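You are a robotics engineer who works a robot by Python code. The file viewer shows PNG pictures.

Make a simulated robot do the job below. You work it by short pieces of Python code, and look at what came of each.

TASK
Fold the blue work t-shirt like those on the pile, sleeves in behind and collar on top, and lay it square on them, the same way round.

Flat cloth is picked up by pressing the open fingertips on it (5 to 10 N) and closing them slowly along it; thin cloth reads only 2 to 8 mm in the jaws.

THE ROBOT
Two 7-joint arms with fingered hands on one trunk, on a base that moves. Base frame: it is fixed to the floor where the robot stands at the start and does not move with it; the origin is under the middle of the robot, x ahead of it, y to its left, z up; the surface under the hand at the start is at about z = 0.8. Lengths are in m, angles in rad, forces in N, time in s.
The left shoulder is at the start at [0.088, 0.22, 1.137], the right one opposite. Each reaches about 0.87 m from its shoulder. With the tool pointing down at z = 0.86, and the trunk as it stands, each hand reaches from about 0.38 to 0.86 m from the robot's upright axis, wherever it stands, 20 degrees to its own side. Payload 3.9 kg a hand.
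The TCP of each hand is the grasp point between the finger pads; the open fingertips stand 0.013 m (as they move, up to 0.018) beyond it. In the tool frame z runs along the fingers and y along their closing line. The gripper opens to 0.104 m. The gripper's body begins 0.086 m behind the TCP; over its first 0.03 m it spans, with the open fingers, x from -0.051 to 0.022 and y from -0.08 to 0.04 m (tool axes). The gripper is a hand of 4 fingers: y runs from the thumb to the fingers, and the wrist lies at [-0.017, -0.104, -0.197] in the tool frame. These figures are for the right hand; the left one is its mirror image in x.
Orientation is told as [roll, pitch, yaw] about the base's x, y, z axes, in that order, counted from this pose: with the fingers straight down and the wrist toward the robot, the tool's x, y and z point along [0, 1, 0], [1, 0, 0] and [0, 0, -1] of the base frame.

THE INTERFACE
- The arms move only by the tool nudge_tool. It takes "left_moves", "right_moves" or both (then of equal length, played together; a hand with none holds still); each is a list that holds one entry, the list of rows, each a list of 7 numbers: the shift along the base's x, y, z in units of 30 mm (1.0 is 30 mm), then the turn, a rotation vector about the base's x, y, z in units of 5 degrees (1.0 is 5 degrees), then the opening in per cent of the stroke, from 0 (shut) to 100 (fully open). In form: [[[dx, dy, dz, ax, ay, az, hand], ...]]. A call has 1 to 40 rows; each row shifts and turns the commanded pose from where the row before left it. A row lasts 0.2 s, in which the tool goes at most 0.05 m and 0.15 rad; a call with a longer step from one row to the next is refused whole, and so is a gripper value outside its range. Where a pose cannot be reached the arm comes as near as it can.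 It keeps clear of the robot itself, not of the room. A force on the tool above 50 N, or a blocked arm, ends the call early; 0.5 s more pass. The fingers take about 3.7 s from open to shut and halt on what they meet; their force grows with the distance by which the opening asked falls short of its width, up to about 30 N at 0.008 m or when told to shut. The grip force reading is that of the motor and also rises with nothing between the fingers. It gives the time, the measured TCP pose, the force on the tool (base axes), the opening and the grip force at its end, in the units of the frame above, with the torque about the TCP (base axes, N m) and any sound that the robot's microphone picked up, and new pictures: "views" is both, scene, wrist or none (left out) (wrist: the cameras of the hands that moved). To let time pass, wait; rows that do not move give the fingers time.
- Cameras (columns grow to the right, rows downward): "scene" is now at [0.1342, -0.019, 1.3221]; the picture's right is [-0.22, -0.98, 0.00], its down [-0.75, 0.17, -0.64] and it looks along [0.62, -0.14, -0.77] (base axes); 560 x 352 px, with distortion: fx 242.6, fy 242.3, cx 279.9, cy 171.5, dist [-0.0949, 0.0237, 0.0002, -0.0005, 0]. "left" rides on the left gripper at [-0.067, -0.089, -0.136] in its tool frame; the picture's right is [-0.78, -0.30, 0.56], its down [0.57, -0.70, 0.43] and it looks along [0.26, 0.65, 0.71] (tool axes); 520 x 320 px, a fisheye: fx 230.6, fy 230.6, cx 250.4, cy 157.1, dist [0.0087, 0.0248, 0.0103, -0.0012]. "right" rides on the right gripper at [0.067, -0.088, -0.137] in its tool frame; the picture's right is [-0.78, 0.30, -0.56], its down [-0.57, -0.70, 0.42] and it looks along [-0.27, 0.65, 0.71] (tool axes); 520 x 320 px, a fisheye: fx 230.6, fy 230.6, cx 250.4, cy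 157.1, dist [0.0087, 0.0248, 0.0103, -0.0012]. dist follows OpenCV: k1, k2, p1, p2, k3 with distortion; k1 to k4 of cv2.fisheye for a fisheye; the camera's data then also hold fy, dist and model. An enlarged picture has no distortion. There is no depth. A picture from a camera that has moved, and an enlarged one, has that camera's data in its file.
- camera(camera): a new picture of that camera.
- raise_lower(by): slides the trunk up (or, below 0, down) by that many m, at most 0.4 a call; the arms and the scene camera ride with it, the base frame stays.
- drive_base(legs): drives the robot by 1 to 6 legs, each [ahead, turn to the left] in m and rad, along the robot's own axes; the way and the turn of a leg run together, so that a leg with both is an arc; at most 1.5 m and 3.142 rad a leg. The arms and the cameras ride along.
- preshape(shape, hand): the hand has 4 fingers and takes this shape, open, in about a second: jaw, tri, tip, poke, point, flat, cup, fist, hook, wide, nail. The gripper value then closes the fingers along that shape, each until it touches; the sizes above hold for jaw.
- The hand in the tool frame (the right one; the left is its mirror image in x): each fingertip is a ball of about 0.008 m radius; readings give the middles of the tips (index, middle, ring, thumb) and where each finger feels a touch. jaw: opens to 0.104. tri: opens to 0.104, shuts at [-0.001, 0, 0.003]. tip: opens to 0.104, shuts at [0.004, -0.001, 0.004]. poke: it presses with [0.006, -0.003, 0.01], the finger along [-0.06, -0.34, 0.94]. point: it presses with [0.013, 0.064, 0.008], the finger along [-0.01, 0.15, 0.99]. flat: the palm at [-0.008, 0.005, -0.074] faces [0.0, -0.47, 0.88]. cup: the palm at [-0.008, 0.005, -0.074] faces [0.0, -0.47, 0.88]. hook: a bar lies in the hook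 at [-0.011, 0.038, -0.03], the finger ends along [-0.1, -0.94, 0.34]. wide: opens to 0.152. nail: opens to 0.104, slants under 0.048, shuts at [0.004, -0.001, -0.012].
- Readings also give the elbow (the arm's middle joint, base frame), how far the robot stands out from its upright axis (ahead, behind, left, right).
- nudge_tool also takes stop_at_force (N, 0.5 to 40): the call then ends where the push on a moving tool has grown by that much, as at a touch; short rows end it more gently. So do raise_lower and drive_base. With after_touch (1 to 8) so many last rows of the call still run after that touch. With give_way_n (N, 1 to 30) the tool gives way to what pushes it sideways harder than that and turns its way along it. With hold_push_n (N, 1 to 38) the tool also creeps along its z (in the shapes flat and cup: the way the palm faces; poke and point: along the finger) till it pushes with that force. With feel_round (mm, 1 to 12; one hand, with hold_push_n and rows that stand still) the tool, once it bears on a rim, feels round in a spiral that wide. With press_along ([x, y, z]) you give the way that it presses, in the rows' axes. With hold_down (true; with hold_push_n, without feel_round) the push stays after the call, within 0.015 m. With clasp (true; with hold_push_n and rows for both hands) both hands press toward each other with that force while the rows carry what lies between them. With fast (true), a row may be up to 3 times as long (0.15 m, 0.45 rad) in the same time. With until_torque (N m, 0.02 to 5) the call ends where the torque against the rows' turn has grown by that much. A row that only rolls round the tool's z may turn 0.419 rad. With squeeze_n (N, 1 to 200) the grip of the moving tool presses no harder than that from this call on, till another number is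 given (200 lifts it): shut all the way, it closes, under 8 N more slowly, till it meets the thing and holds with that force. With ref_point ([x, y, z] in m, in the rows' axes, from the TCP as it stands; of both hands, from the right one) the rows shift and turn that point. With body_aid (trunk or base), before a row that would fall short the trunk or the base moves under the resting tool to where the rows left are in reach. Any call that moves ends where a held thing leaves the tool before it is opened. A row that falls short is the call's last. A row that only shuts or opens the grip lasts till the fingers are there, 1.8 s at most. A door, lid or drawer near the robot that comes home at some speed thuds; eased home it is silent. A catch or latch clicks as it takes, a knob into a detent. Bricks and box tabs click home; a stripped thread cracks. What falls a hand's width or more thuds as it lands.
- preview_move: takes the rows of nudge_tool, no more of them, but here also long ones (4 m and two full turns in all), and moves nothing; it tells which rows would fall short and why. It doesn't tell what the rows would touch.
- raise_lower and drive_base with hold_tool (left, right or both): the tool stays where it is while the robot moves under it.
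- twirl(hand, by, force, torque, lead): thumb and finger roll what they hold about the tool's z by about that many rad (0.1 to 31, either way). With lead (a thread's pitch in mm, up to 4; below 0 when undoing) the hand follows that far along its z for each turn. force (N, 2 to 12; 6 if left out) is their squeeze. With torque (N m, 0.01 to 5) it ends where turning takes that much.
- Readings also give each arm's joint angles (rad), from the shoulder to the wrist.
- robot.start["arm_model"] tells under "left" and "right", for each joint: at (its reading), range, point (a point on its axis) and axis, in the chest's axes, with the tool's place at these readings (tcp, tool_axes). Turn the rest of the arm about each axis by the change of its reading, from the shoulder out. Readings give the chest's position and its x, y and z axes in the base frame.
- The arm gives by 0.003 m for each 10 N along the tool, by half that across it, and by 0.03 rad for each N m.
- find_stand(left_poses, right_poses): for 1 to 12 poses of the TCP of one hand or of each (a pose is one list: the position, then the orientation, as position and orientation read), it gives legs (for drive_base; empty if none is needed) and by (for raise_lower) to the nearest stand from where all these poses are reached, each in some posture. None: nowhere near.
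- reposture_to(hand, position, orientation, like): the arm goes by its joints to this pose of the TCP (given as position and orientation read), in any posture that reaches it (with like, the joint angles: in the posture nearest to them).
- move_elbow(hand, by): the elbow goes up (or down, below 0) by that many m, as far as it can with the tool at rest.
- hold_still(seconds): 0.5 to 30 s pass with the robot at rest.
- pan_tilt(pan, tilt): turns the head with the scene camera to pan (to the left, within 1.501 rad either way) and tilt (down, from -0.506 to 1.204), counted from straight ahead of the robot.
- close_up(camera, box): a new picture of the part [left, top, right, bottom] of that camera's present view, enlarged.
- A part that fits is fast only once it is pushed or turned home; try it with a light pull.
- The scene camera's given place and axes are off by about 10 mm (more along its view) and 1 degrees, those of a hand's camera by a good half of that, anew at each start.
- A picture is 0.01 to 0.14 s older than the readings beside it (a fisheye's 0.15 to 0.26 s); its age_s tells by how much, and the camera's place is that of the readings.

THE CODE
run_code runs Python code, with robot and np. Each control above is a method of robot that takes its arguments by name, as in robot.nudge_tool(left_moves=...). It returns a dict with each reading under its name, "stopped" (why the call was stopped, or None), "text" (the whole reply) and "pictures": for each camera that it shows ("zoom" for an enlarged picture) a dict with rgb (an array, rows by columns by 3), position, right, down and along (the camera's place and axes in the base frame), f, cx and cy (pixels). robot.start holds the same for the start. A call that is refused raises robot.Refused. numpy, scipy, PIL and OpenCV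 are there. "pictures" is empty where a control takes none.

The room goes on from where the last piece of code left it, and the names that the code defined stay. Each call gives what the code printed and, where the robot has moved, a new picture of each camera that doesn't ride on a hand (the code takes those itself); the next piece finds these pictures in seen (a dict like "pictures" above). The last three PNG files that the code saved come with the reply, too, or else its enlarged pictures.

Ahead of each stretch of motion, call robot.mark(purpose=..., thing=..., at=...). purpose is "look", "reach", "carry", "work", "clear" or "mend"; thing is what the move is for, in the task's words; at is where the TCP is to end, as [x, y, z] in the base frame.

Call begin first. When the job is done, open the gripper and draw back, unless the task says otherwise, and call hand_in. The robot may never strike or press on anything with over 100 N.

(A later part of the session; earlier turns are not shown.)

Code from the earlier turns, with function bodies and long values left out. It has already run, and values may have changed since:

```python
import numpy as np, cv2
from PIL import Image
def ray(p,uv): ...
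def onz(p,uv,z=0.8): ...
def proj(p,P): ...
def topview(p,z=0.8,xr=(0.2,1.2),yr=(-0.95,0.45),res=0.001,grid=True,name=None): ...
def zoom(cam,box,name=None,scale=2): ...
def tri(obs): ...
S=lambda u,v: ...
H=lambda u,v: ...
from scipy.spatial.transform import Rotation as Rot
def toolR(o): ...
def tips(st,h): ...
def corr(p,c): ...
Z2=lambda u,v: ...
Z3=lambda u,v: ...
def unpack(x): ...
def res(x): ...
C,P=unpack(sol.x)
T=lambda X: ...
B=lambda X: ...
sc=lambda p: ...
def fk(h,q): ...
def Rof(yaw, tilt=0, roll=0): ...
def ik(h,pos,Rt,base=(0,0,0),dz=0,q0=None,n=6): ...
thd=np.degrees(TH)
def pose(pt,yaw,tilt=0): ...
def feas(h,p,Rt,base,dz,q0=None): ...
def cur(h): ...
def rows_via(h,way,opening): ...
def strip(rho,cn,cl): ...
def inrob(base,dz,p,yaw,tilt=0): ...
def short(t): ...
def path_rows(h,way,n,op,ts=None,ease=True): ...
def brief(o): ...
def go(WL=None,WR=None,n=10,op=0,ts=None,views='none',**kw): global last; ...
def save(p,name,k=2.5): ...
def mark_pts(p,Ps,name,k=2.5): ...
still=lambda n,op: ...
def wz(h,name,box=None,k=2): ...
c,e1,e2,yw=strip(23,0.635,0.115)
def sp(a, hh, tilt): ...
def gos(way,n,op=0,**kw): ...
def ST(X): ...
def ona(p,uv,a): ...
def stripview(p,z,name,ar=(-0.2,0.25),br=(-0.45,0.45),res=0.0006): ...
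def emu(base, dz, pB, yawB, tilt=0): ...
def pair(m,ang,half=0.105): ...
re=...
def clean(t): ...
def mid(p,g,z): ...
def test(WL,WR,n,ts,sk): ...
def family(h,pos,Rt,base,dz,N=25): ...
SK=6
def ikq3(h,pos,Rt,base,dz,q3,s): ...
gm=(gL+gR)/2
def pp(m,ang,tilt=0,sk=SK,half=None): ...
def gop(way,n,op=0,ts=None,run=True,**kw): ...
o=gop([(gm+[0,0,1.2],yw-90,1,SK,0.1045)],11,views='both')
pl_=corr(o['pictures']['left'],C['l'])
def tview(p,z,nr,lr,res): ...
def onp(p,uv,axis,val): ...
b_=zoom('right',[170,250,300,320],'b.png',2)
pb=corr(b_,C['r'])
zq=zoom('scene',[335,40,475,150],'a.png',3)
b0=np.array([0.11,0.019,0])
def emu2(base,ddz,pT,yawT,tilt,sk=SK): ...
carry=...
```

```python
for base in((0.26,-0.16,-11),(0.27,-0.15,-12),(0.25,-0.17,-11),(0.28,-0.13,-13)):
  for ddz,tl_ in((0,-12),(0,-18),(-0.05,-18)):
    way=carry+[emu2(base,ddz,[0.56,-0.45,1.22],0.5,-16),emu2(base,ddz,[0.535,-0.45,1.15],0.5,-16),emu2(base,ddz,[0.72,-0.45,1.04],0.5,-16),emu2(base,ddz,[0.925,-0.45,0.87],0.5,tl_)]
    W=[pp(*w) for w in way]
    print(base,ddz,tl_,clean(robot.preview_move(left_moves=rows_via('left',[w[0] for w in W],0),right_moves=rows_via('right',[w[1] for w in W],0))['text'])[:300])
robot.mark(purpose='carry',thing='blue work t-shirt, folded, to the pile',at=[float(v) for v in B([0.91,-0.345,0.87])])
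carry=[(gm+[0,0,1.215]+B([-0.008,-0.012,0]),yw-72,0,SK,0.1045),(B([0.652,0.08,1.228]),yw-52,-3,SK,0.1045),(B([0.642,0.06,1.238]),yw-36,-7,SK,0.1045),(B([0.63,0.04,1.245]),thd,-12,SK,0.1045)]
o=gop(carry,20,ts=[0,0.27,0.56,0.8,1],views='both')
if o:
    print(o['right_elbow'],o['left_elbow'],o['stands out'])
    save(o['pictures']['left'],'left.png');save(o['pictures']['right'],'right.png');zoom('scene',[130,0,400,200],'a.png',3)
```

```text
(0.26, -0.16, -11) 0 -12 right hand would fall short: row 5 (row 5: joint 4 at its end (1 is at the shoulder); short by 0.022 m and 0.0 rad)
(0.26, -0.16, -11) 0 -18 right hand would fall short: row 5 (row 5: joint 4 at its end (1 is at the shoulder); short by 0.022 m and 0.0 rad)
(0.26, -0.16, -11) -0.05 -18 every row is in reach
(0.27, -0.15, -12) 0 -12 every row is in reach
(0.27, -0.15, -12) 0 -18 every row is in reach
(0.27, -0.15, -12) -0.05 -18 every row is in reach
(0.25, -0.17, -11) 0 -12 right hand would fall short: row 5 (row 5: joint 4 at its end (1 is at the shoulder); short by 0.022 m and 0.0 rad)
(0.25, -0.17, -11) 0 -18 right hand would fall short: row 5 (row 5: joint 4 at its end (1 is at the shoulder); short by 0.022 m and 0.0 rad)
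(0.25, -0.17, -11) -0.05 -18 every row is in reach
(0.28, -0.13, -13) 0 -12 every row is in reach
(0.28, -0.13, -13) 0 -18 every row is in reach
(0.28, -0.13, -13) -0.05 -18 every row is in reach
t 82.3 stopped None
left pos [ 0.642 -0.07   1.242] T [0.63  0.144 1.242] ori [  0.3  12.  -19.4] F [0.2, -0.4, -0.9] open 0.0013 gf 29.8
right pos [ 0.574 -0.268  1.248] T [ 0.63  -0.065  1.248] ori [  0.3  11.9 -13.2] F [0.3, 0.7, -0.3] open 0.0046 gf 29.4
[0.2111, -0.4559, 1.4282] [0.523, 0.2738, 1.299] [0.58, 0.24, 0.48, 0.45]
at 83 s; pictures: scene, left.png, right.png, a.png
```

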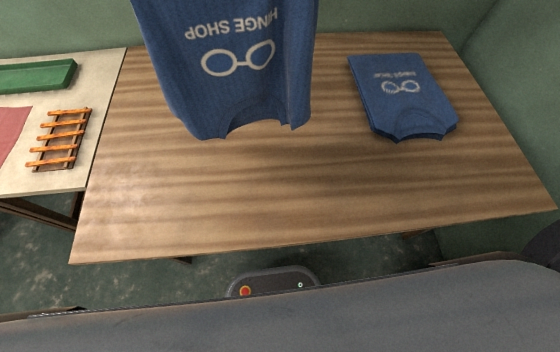

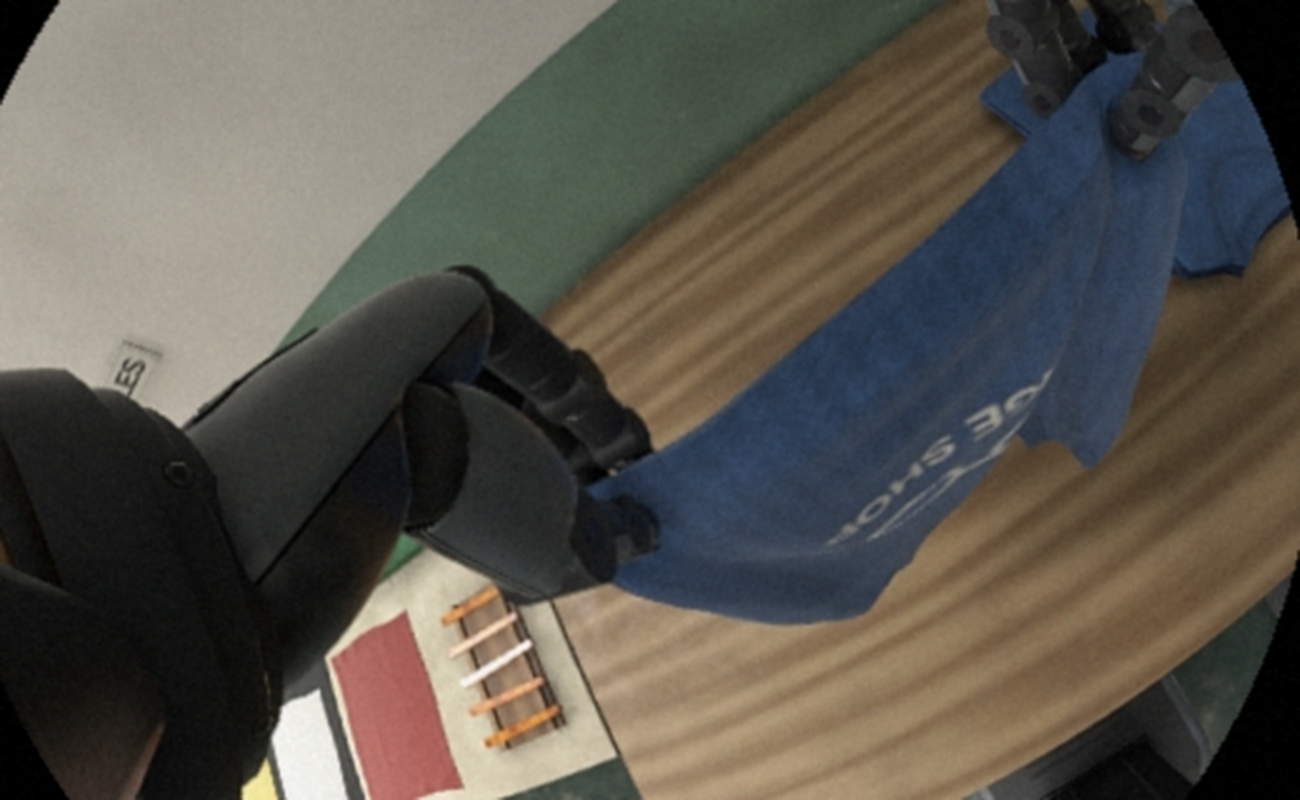

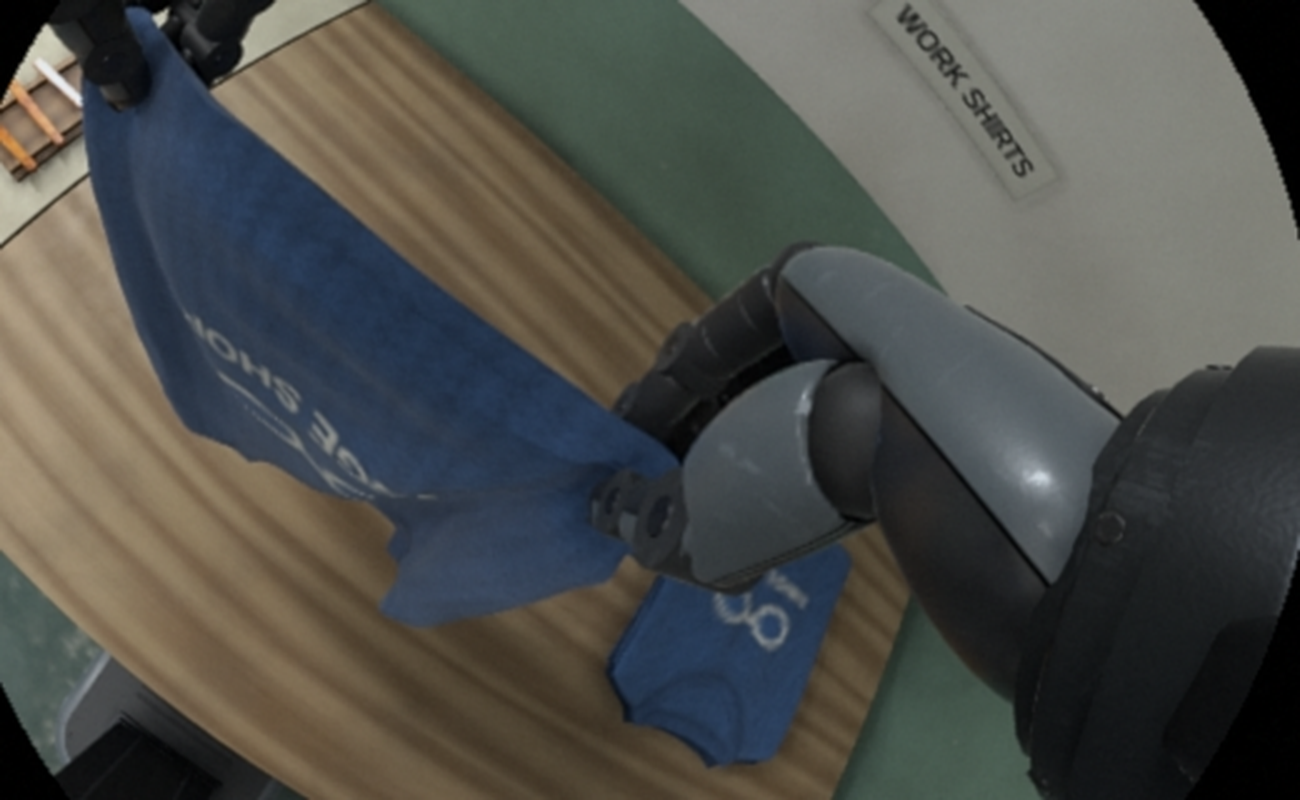

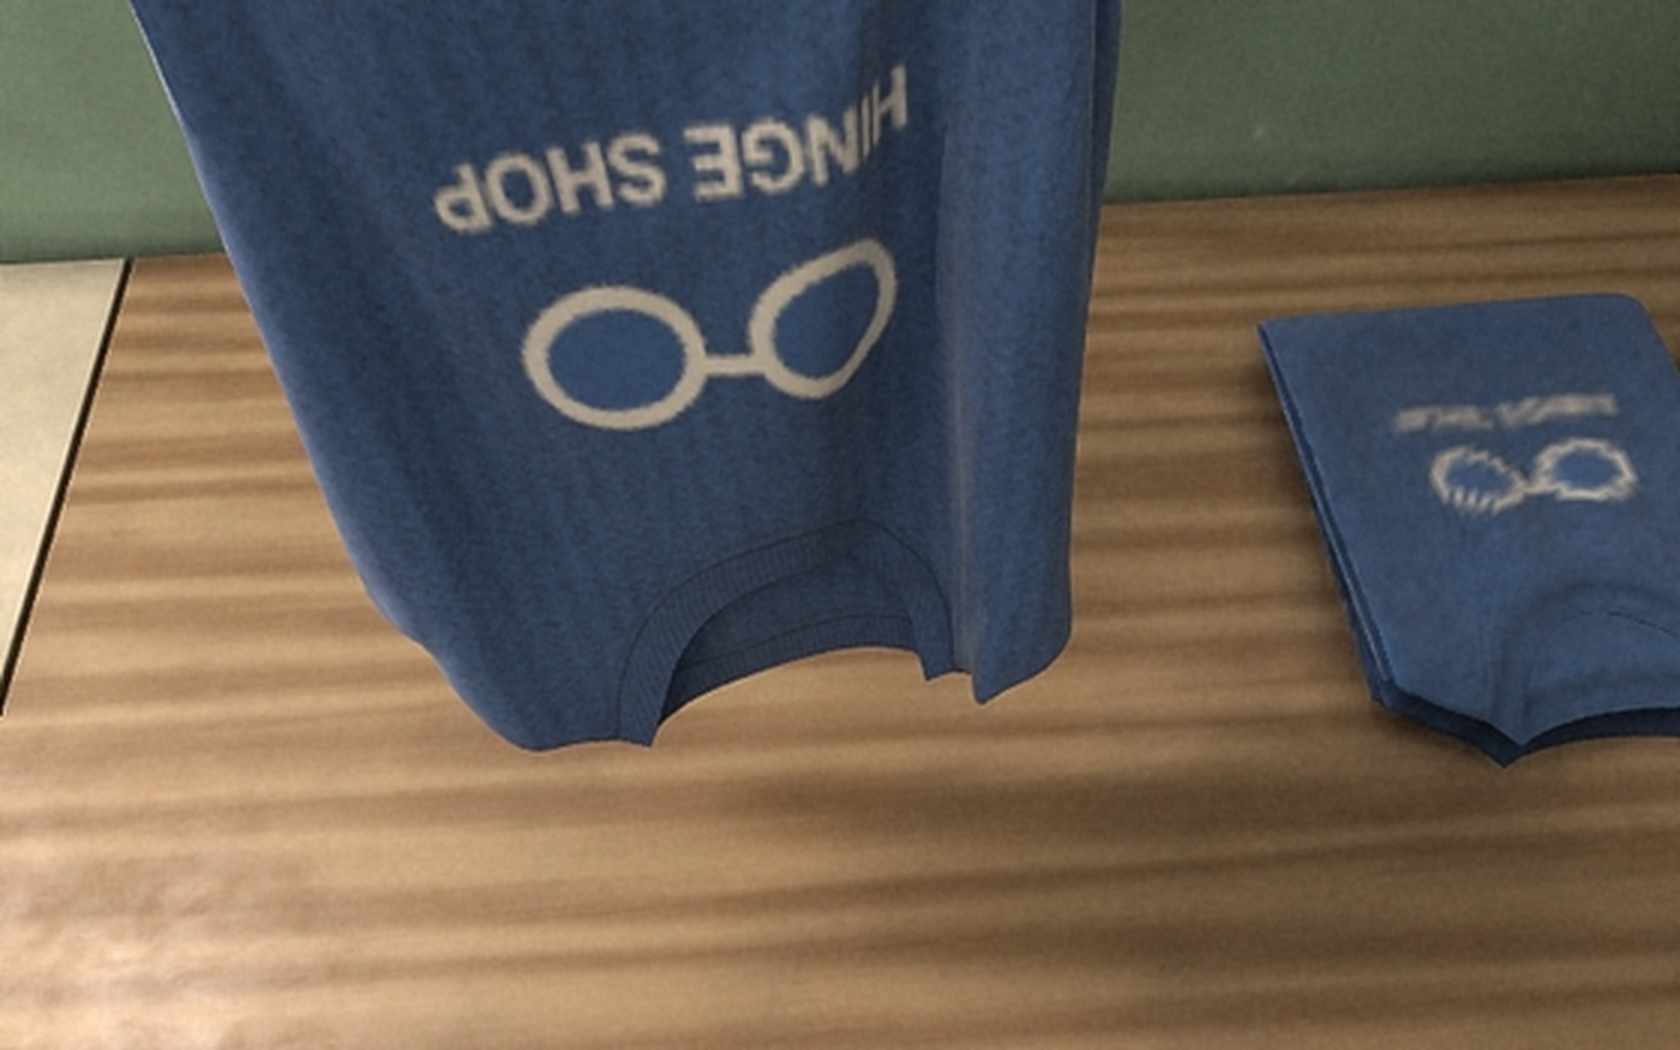

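```python
last=o=robot.drive_base(legs=[[0.04,float(np.radians(-54))],[0.14,0.0],[0.055,float(np.radians(42))]]);brief(o)
bx=o['robot x, y, heading'];print(T([bx[0],bx[1],0]),np.degrees(bx[2])-thd,o['right_elbow'])
print([l for l in o['text'].split('\n') if not re.match(r'(left|right|chest|head|time|trunk|robot|stands)',l)])
zq=zoom('scene',[270,60,470,230],'a.png',3)
Image.fromarray(tview(sc(zq),0.84,(0.5,1.0),(-0.68,-0.24),0.0005)).save('c.png')
save(robot.camera(camera='right')['pictures']['right'],'right.png')
```

```text
t 89.3 stopped None
left pos [ 0.72  -0.386  1.242] T [ 0.806 -0.129  1.242] ori [  0.1  11.9 -31.8] F [-0.2, -0.2, -0.9] open 0.0007 gf 30.1
right pos [ 0.611 -0.565  1.248] T [ 0.762 -0.333  1.248] ori [  0.1  11.9 -25.6] F [0.2, 0.5, -0.4] open 0.0026 gf 29.9
[ 0.269 -0.139  0.   ] -12.283619889184948 [0.2159, -0.6721, 1.4281]
[]
at 91 s; pictures: scene, a.png, c.png, right.png
```

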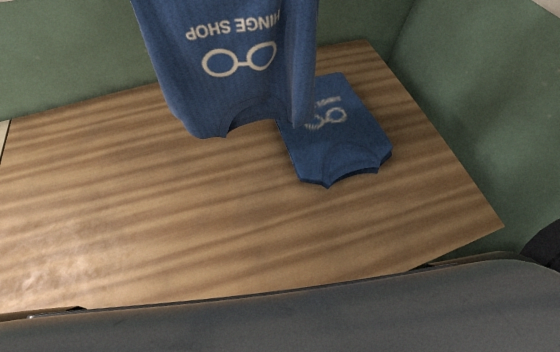

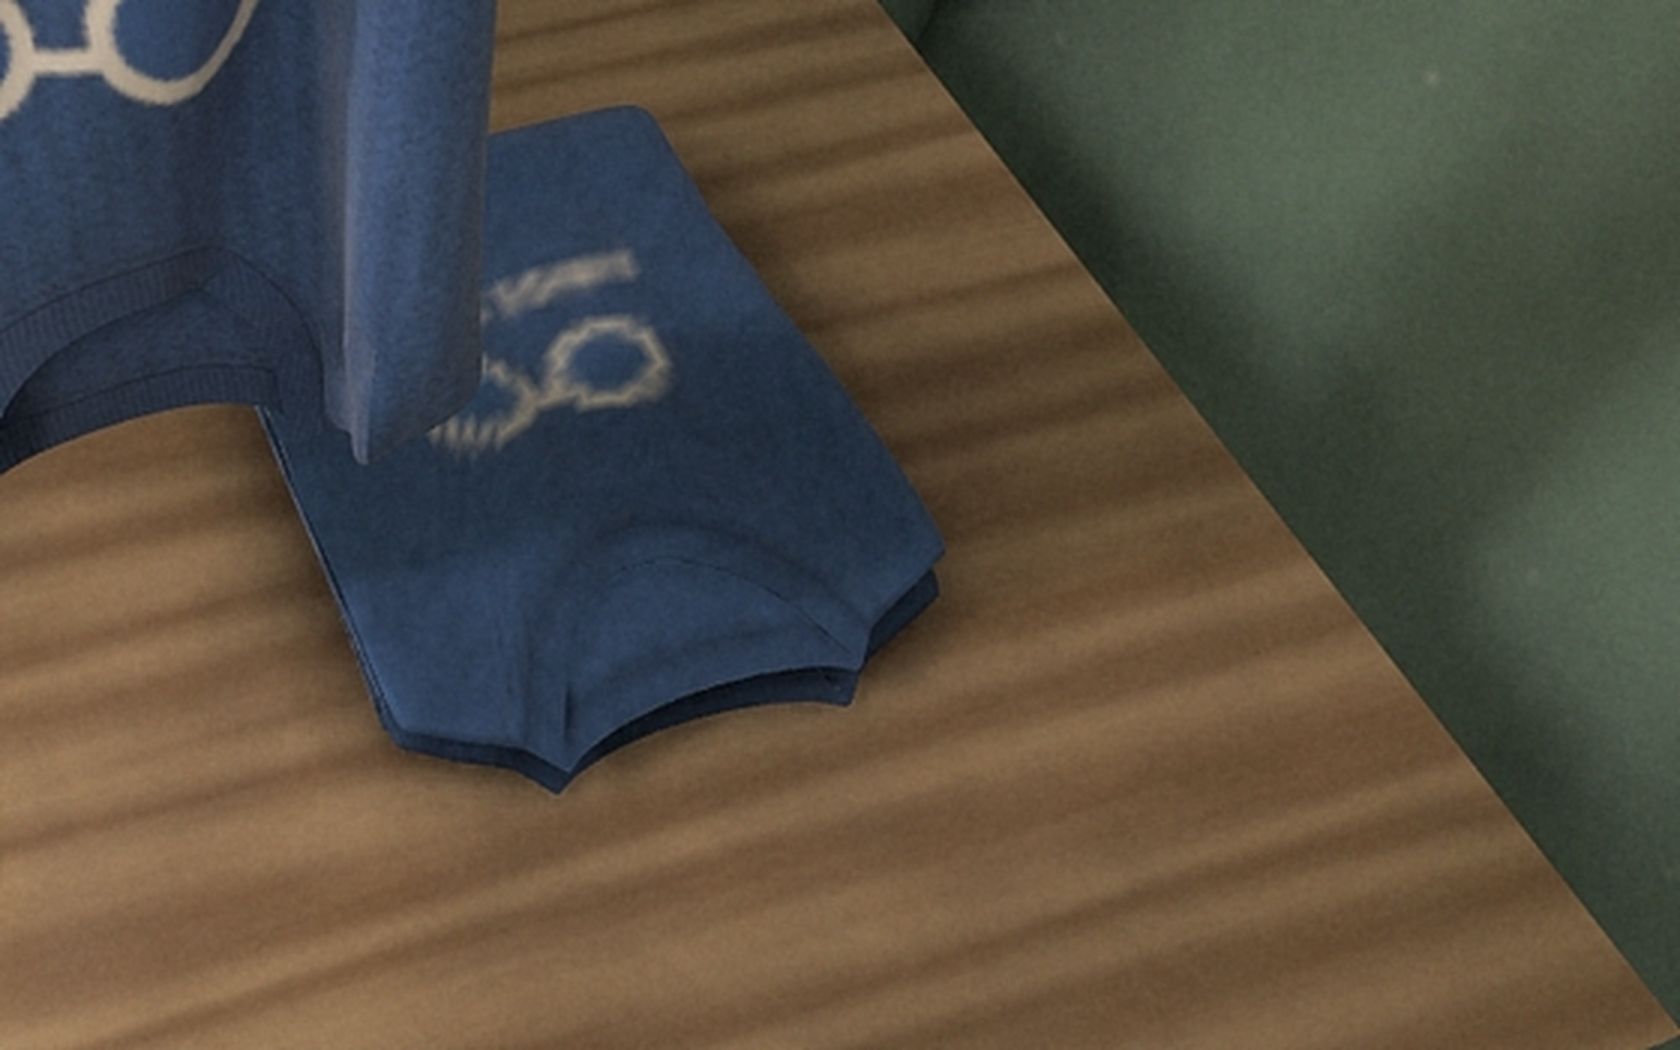

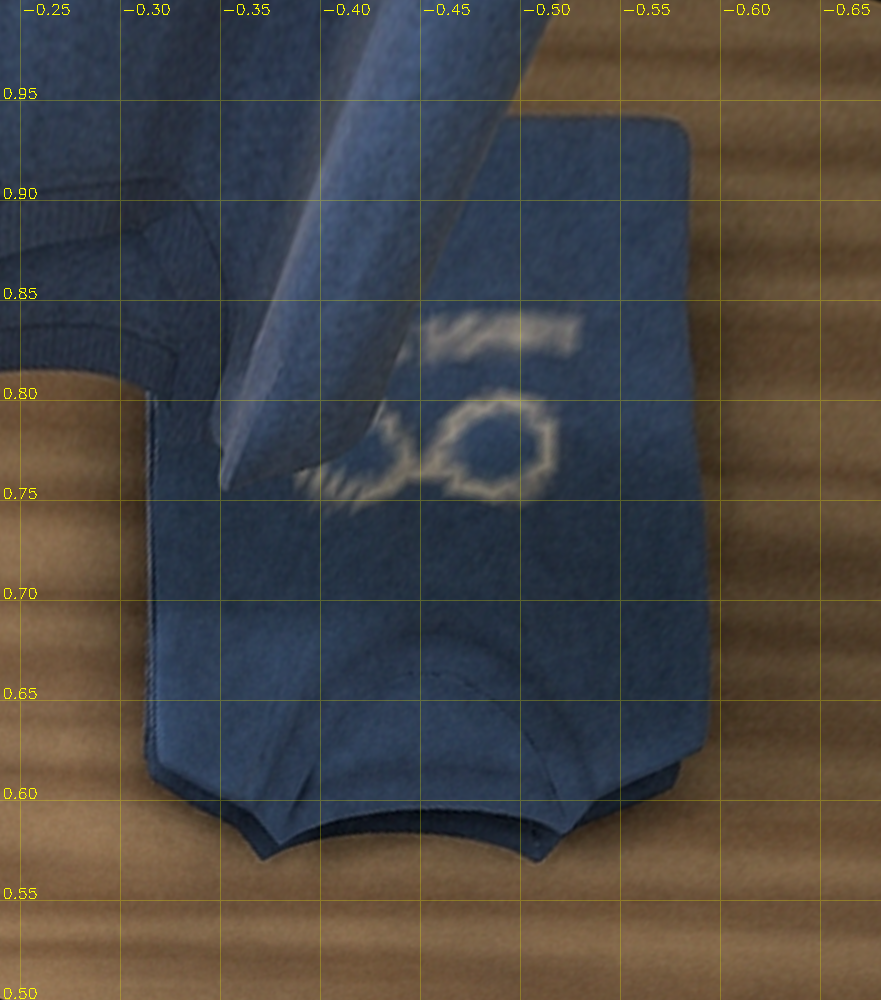

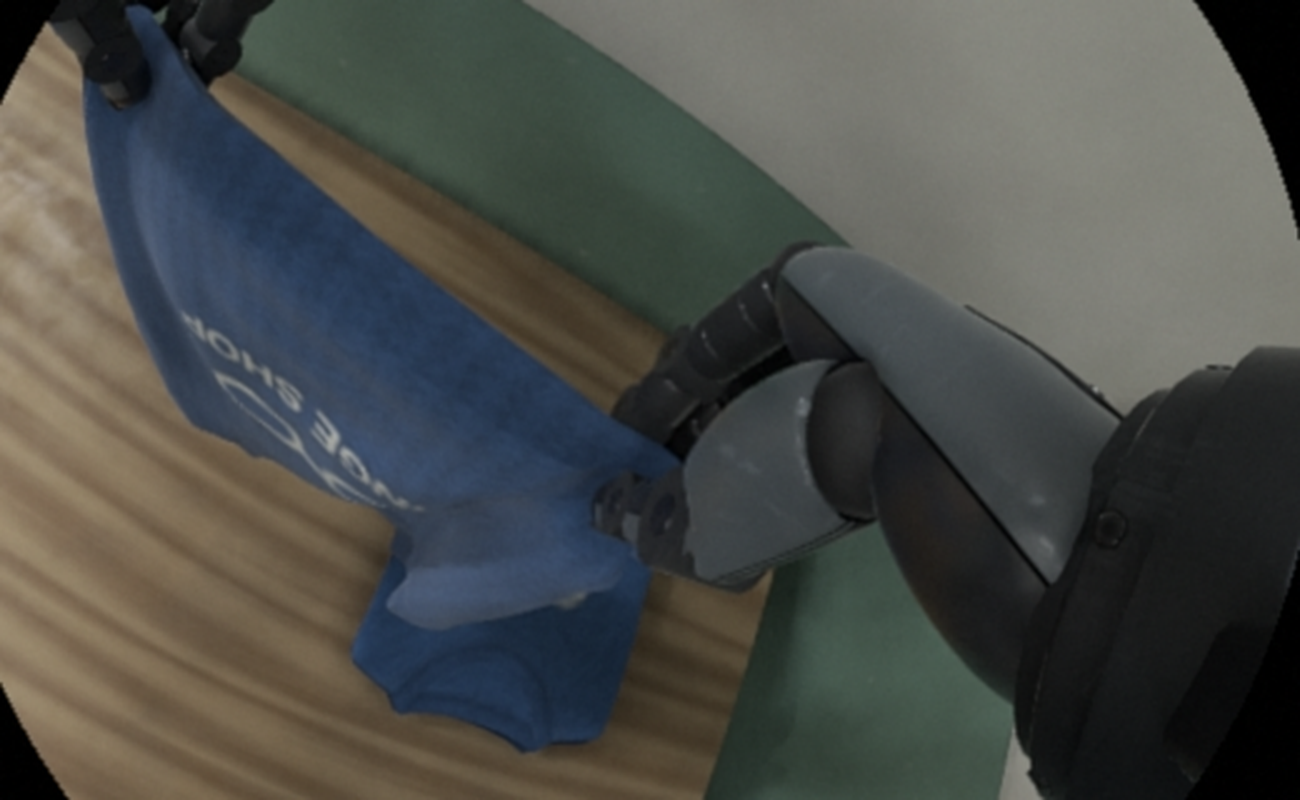

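```python
PL=-0.451;PA=thd+1.0
def lay(n_,z,tilt=-16,l_=None):
    l_=PL+(n_-0.76)*np.tan(np.radians(1.0)) if l_ is None else l_
    return (B([n_,l_,z]),PA,tilt,SK,0.1045)
way=[(B([0.68,-0.385,1.235]),thd-3,-14,SK,0.1045),lay(0.565,1.2)]
rest=[lay(0.568,1.158),lay(0.62,1.13),lay(0.68,1.085),lay(0.75,1.02),lay(0.83,0.942),lay(0.908,0.87)]
gop(way+rest,38,run=False)
o=gop(way,16,views='both')
if o:
    print(o['right_elbow'],o['right_joint angles'],o['left_joint angles'])
    save(o['pictures']['left'],'left.png');save(o['pictures']['right'],'right.png');zq=zoom('scene',[260,20,560,260],'a.png',3)
```

```text
every row is in reach
t 95.8 stopped None
left pos [ 0.417 -0.515  1.197] T [ 0.563 -0.35   1.197] ori [ -0.1  16.1 -17.9] F [-0.3, -0.4, -0.4] open 0.0007 gf 30.1
right pos [ 0.352 -0.714  1.203] T [ 0.566 -0.559  1.203] ori [  0.2  16.  -12.2] F [0.3, 1.0, -0.5] open 0.0026 gf 29.9
[-0.0201, -0.6619, 1.2919] [2.168, 2.206, -1.627, 2.363, 1.984, -1.543, 0.288] [2.047, 0.532, -1.121, 2.023, 1.836, -1.751, 2.183]
at 97 s; pictures: scene, left.png, right.png, a.png
```

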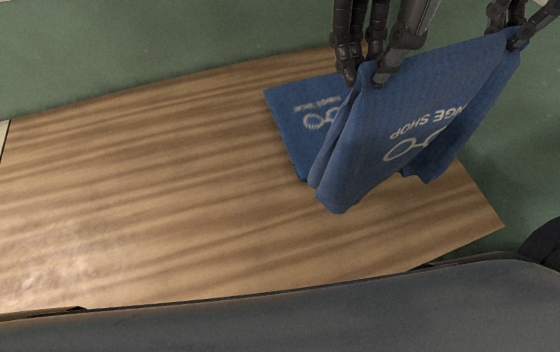

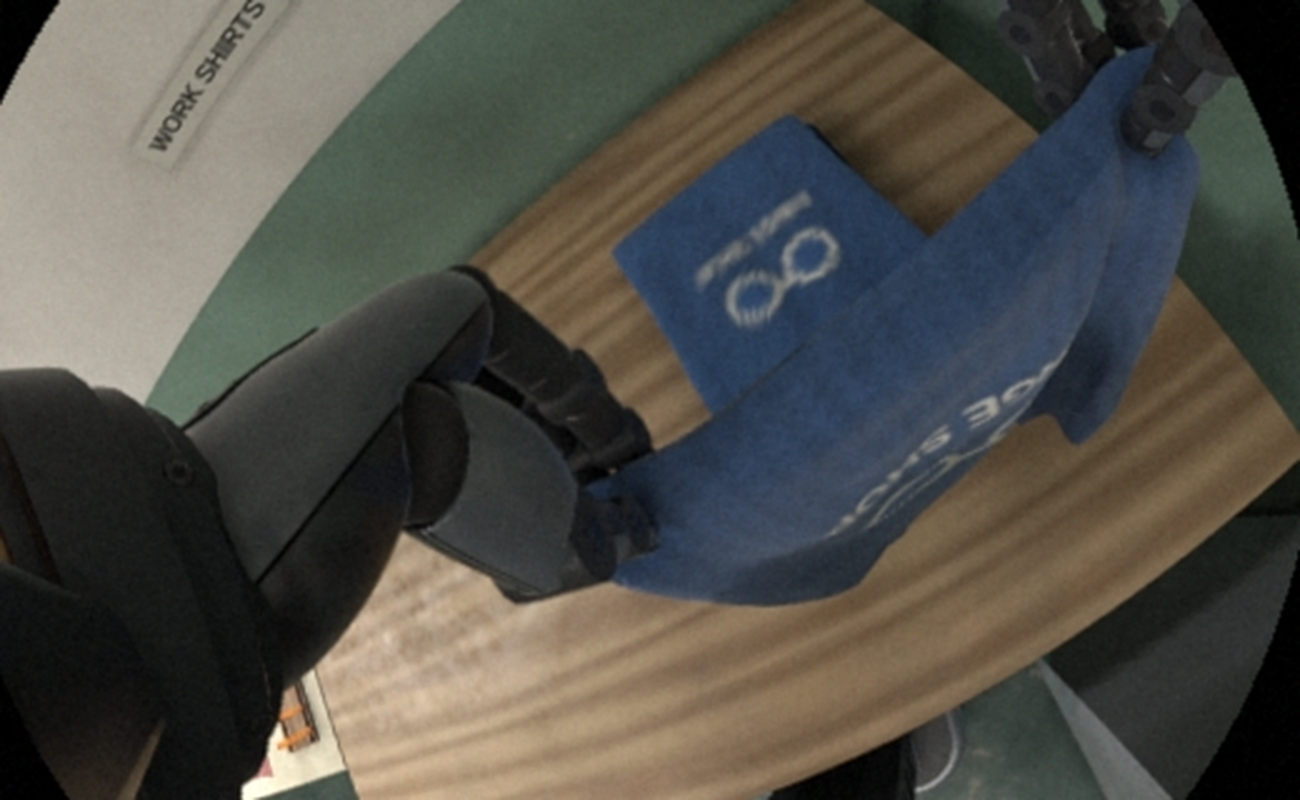

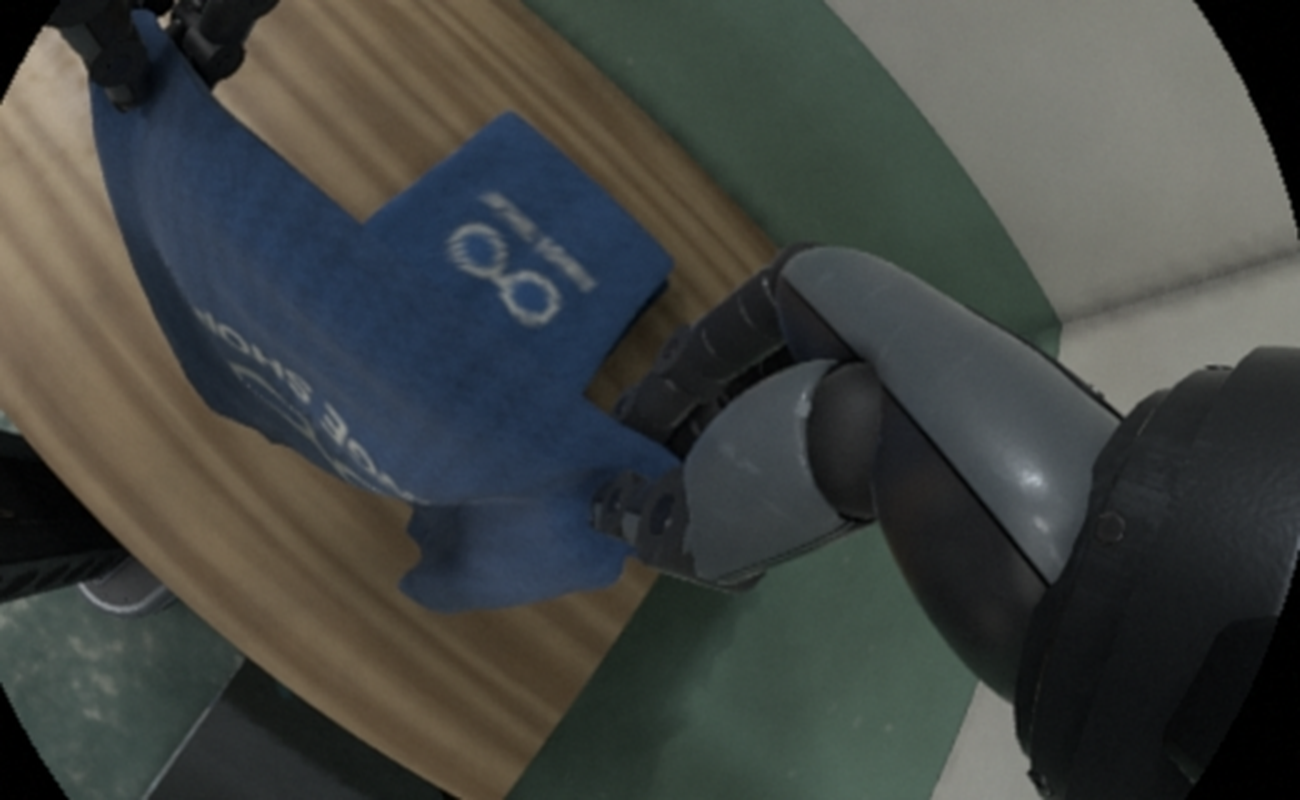

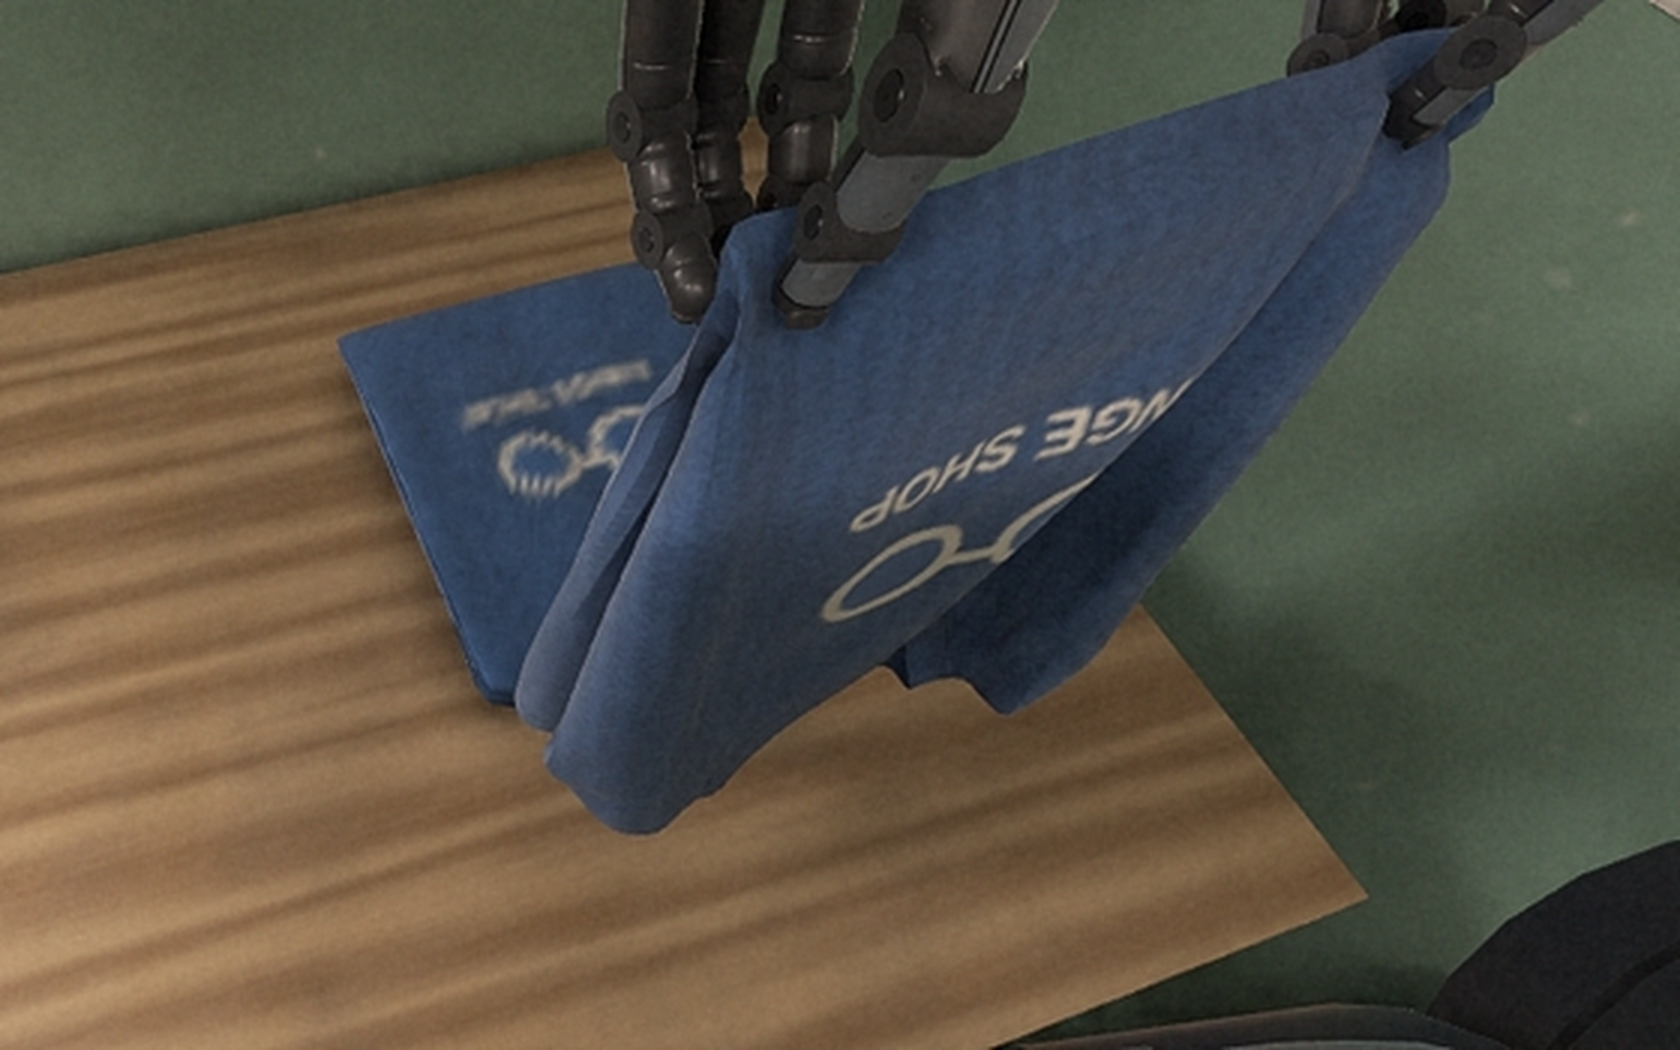

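```python
brief(last)
ps=sc(zq);pl_=corr(o['pictures']['left'],C['l']);pr_=corr(o['pictures']['right'],C['r'])
for k,uv,z in(('hem L far',(518,705),0.89),('hem L near',(548,733),0.89),('collar L outer',(548,768),0.9),('collar L tip',(645,834),0.89),('neck L',(712,794),0.86),('neck R',(908,688),0.86),('shoulder R tip',(1005,714),0.89),('R outer',(1090,660),0.9)):
    print(k,T(onz(ps,Z3(*uv),z)))
print('R tip',T(tri([(ps,Z3(1005,714)),(pl_,H(1078,442)),(pr_,H(400,584))])[0]))
print('L tip',T(tri([(ps,Z3(645,834)),(pl_,H(860,582)),(pr_,H(212,408))])[0]))
print('neck R',T(tri([(ps,Z3(908,688)),(pr_,H(406,530))])[0]))
Image.fromarray(np.hstack([tview(pl_,0.84,(0.5,1.0),(-0.68,-0.24),0.0006),tview(pr_,0.84,(0.5,1.0),(-0.68,-0.24),0.0006)])).save('c.png')
rest=[lay(0.575,1.158),lay(0.63,1.128),lay(0.69,1.082),lay(0.755,1.02),lay(0.83,0.945),lay(0.908,0.872)]
gop(rest,26,run=False)
```

```text
t 95.8 stopped None
left pos [ 0.417 -0.515  1.197] T [ 0.563 -0.35   1.197] ori [ -0.1  16.1 -17.9] F [-0.3, -0.4, -0.4] open 0.0007 gf 30.1
right pos [ 0.352 -0.714  1.203] T [ 0.566 -0.559  1.203] ori [  0.2  16.  -12.2] F [0.3, 1.0, -0.5] open 0.0026 gf 29.9
hem L far [[ 0.583 -0.318  0.89 ]]
hem L near [[ 0.562 -0.327  0.89 ]]
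collar L outer [[ 0.54  -0.317  0.9  ]]
collar L tip [[ 0.492 -0.354  0.89 ]]
neck L [[ 0.508 -0.412  0.86 ]]
neck R [[ 0.532 -0.556  0.86 ]]
shoulder R tip [[ 0.492 -0.578  0.89 ]]
R outer [[ 0.504 -0.636  0.9  ]]
R tip [ 0.489 -0.563  0.91 ]
L tip [ 0.493 -0.36   0.88 ]
neck R [ 0.525 -0.541  0.881]
every row is in reach
at 97 s; pictures: scene, c.png
```

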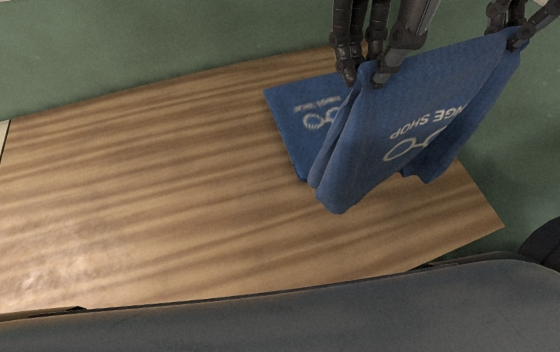

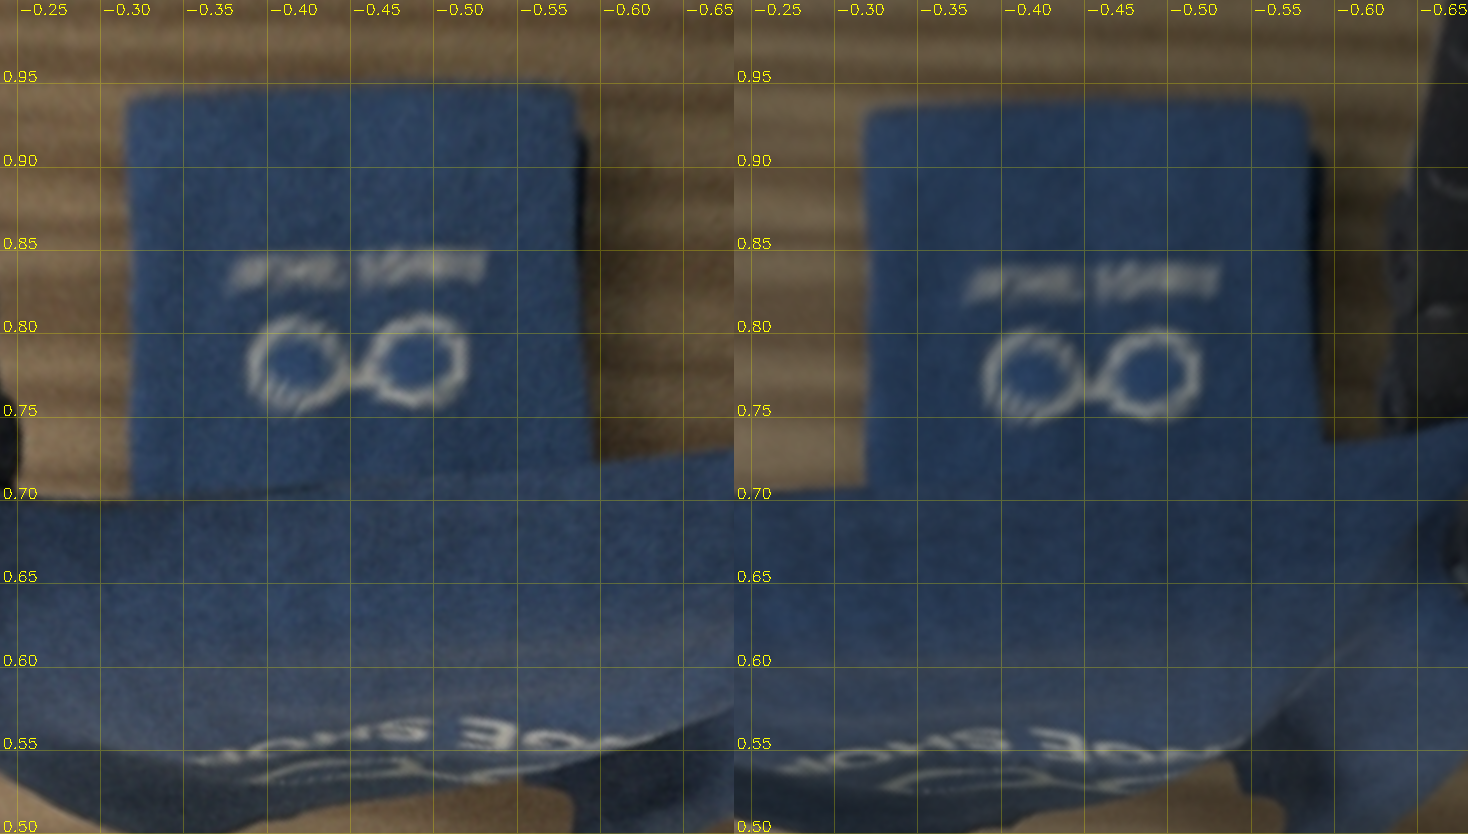

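```python
robot.mark(purpose='carry',thing='blue work t-shirt, folded, onto the pile',at=[float(v) for v in B([0.908,-0.344,0.87])])
o=gop([lay(0.58,1.16,-16,-0.443),lay(0.636,1.128,-16,-0.442),lay(0.695,1.08,-16,-0.444),lay(0.765,1.012,-16,-0.446)],16,views='both')
if o:
    save(o['pictures']['left'],'left.png');save(o['pictures']['right'],'right.png');zq=zoom('scene',[240,20,480,220],'a.png',3)
```

```text
t 101.1 stopped None
left pos [ 0.609 -0.573  1.01 ] T [ 0.763 -0.342  1.01 ] ori [  0.1  15.9 -18.5] F [-0.4, -0.1, -0.6] open 0.0007 gf 29.9
right pos [ 0.544 -0.771  1.015] T [ 0.767 -0.551  1.015] ori [ -0.3  15.9 -11.9] F [0.3, 0.9, -0.1] open 0.0026 gf 29.9
at 102 s; pictures: scene, left.png, right.png, a.png
```

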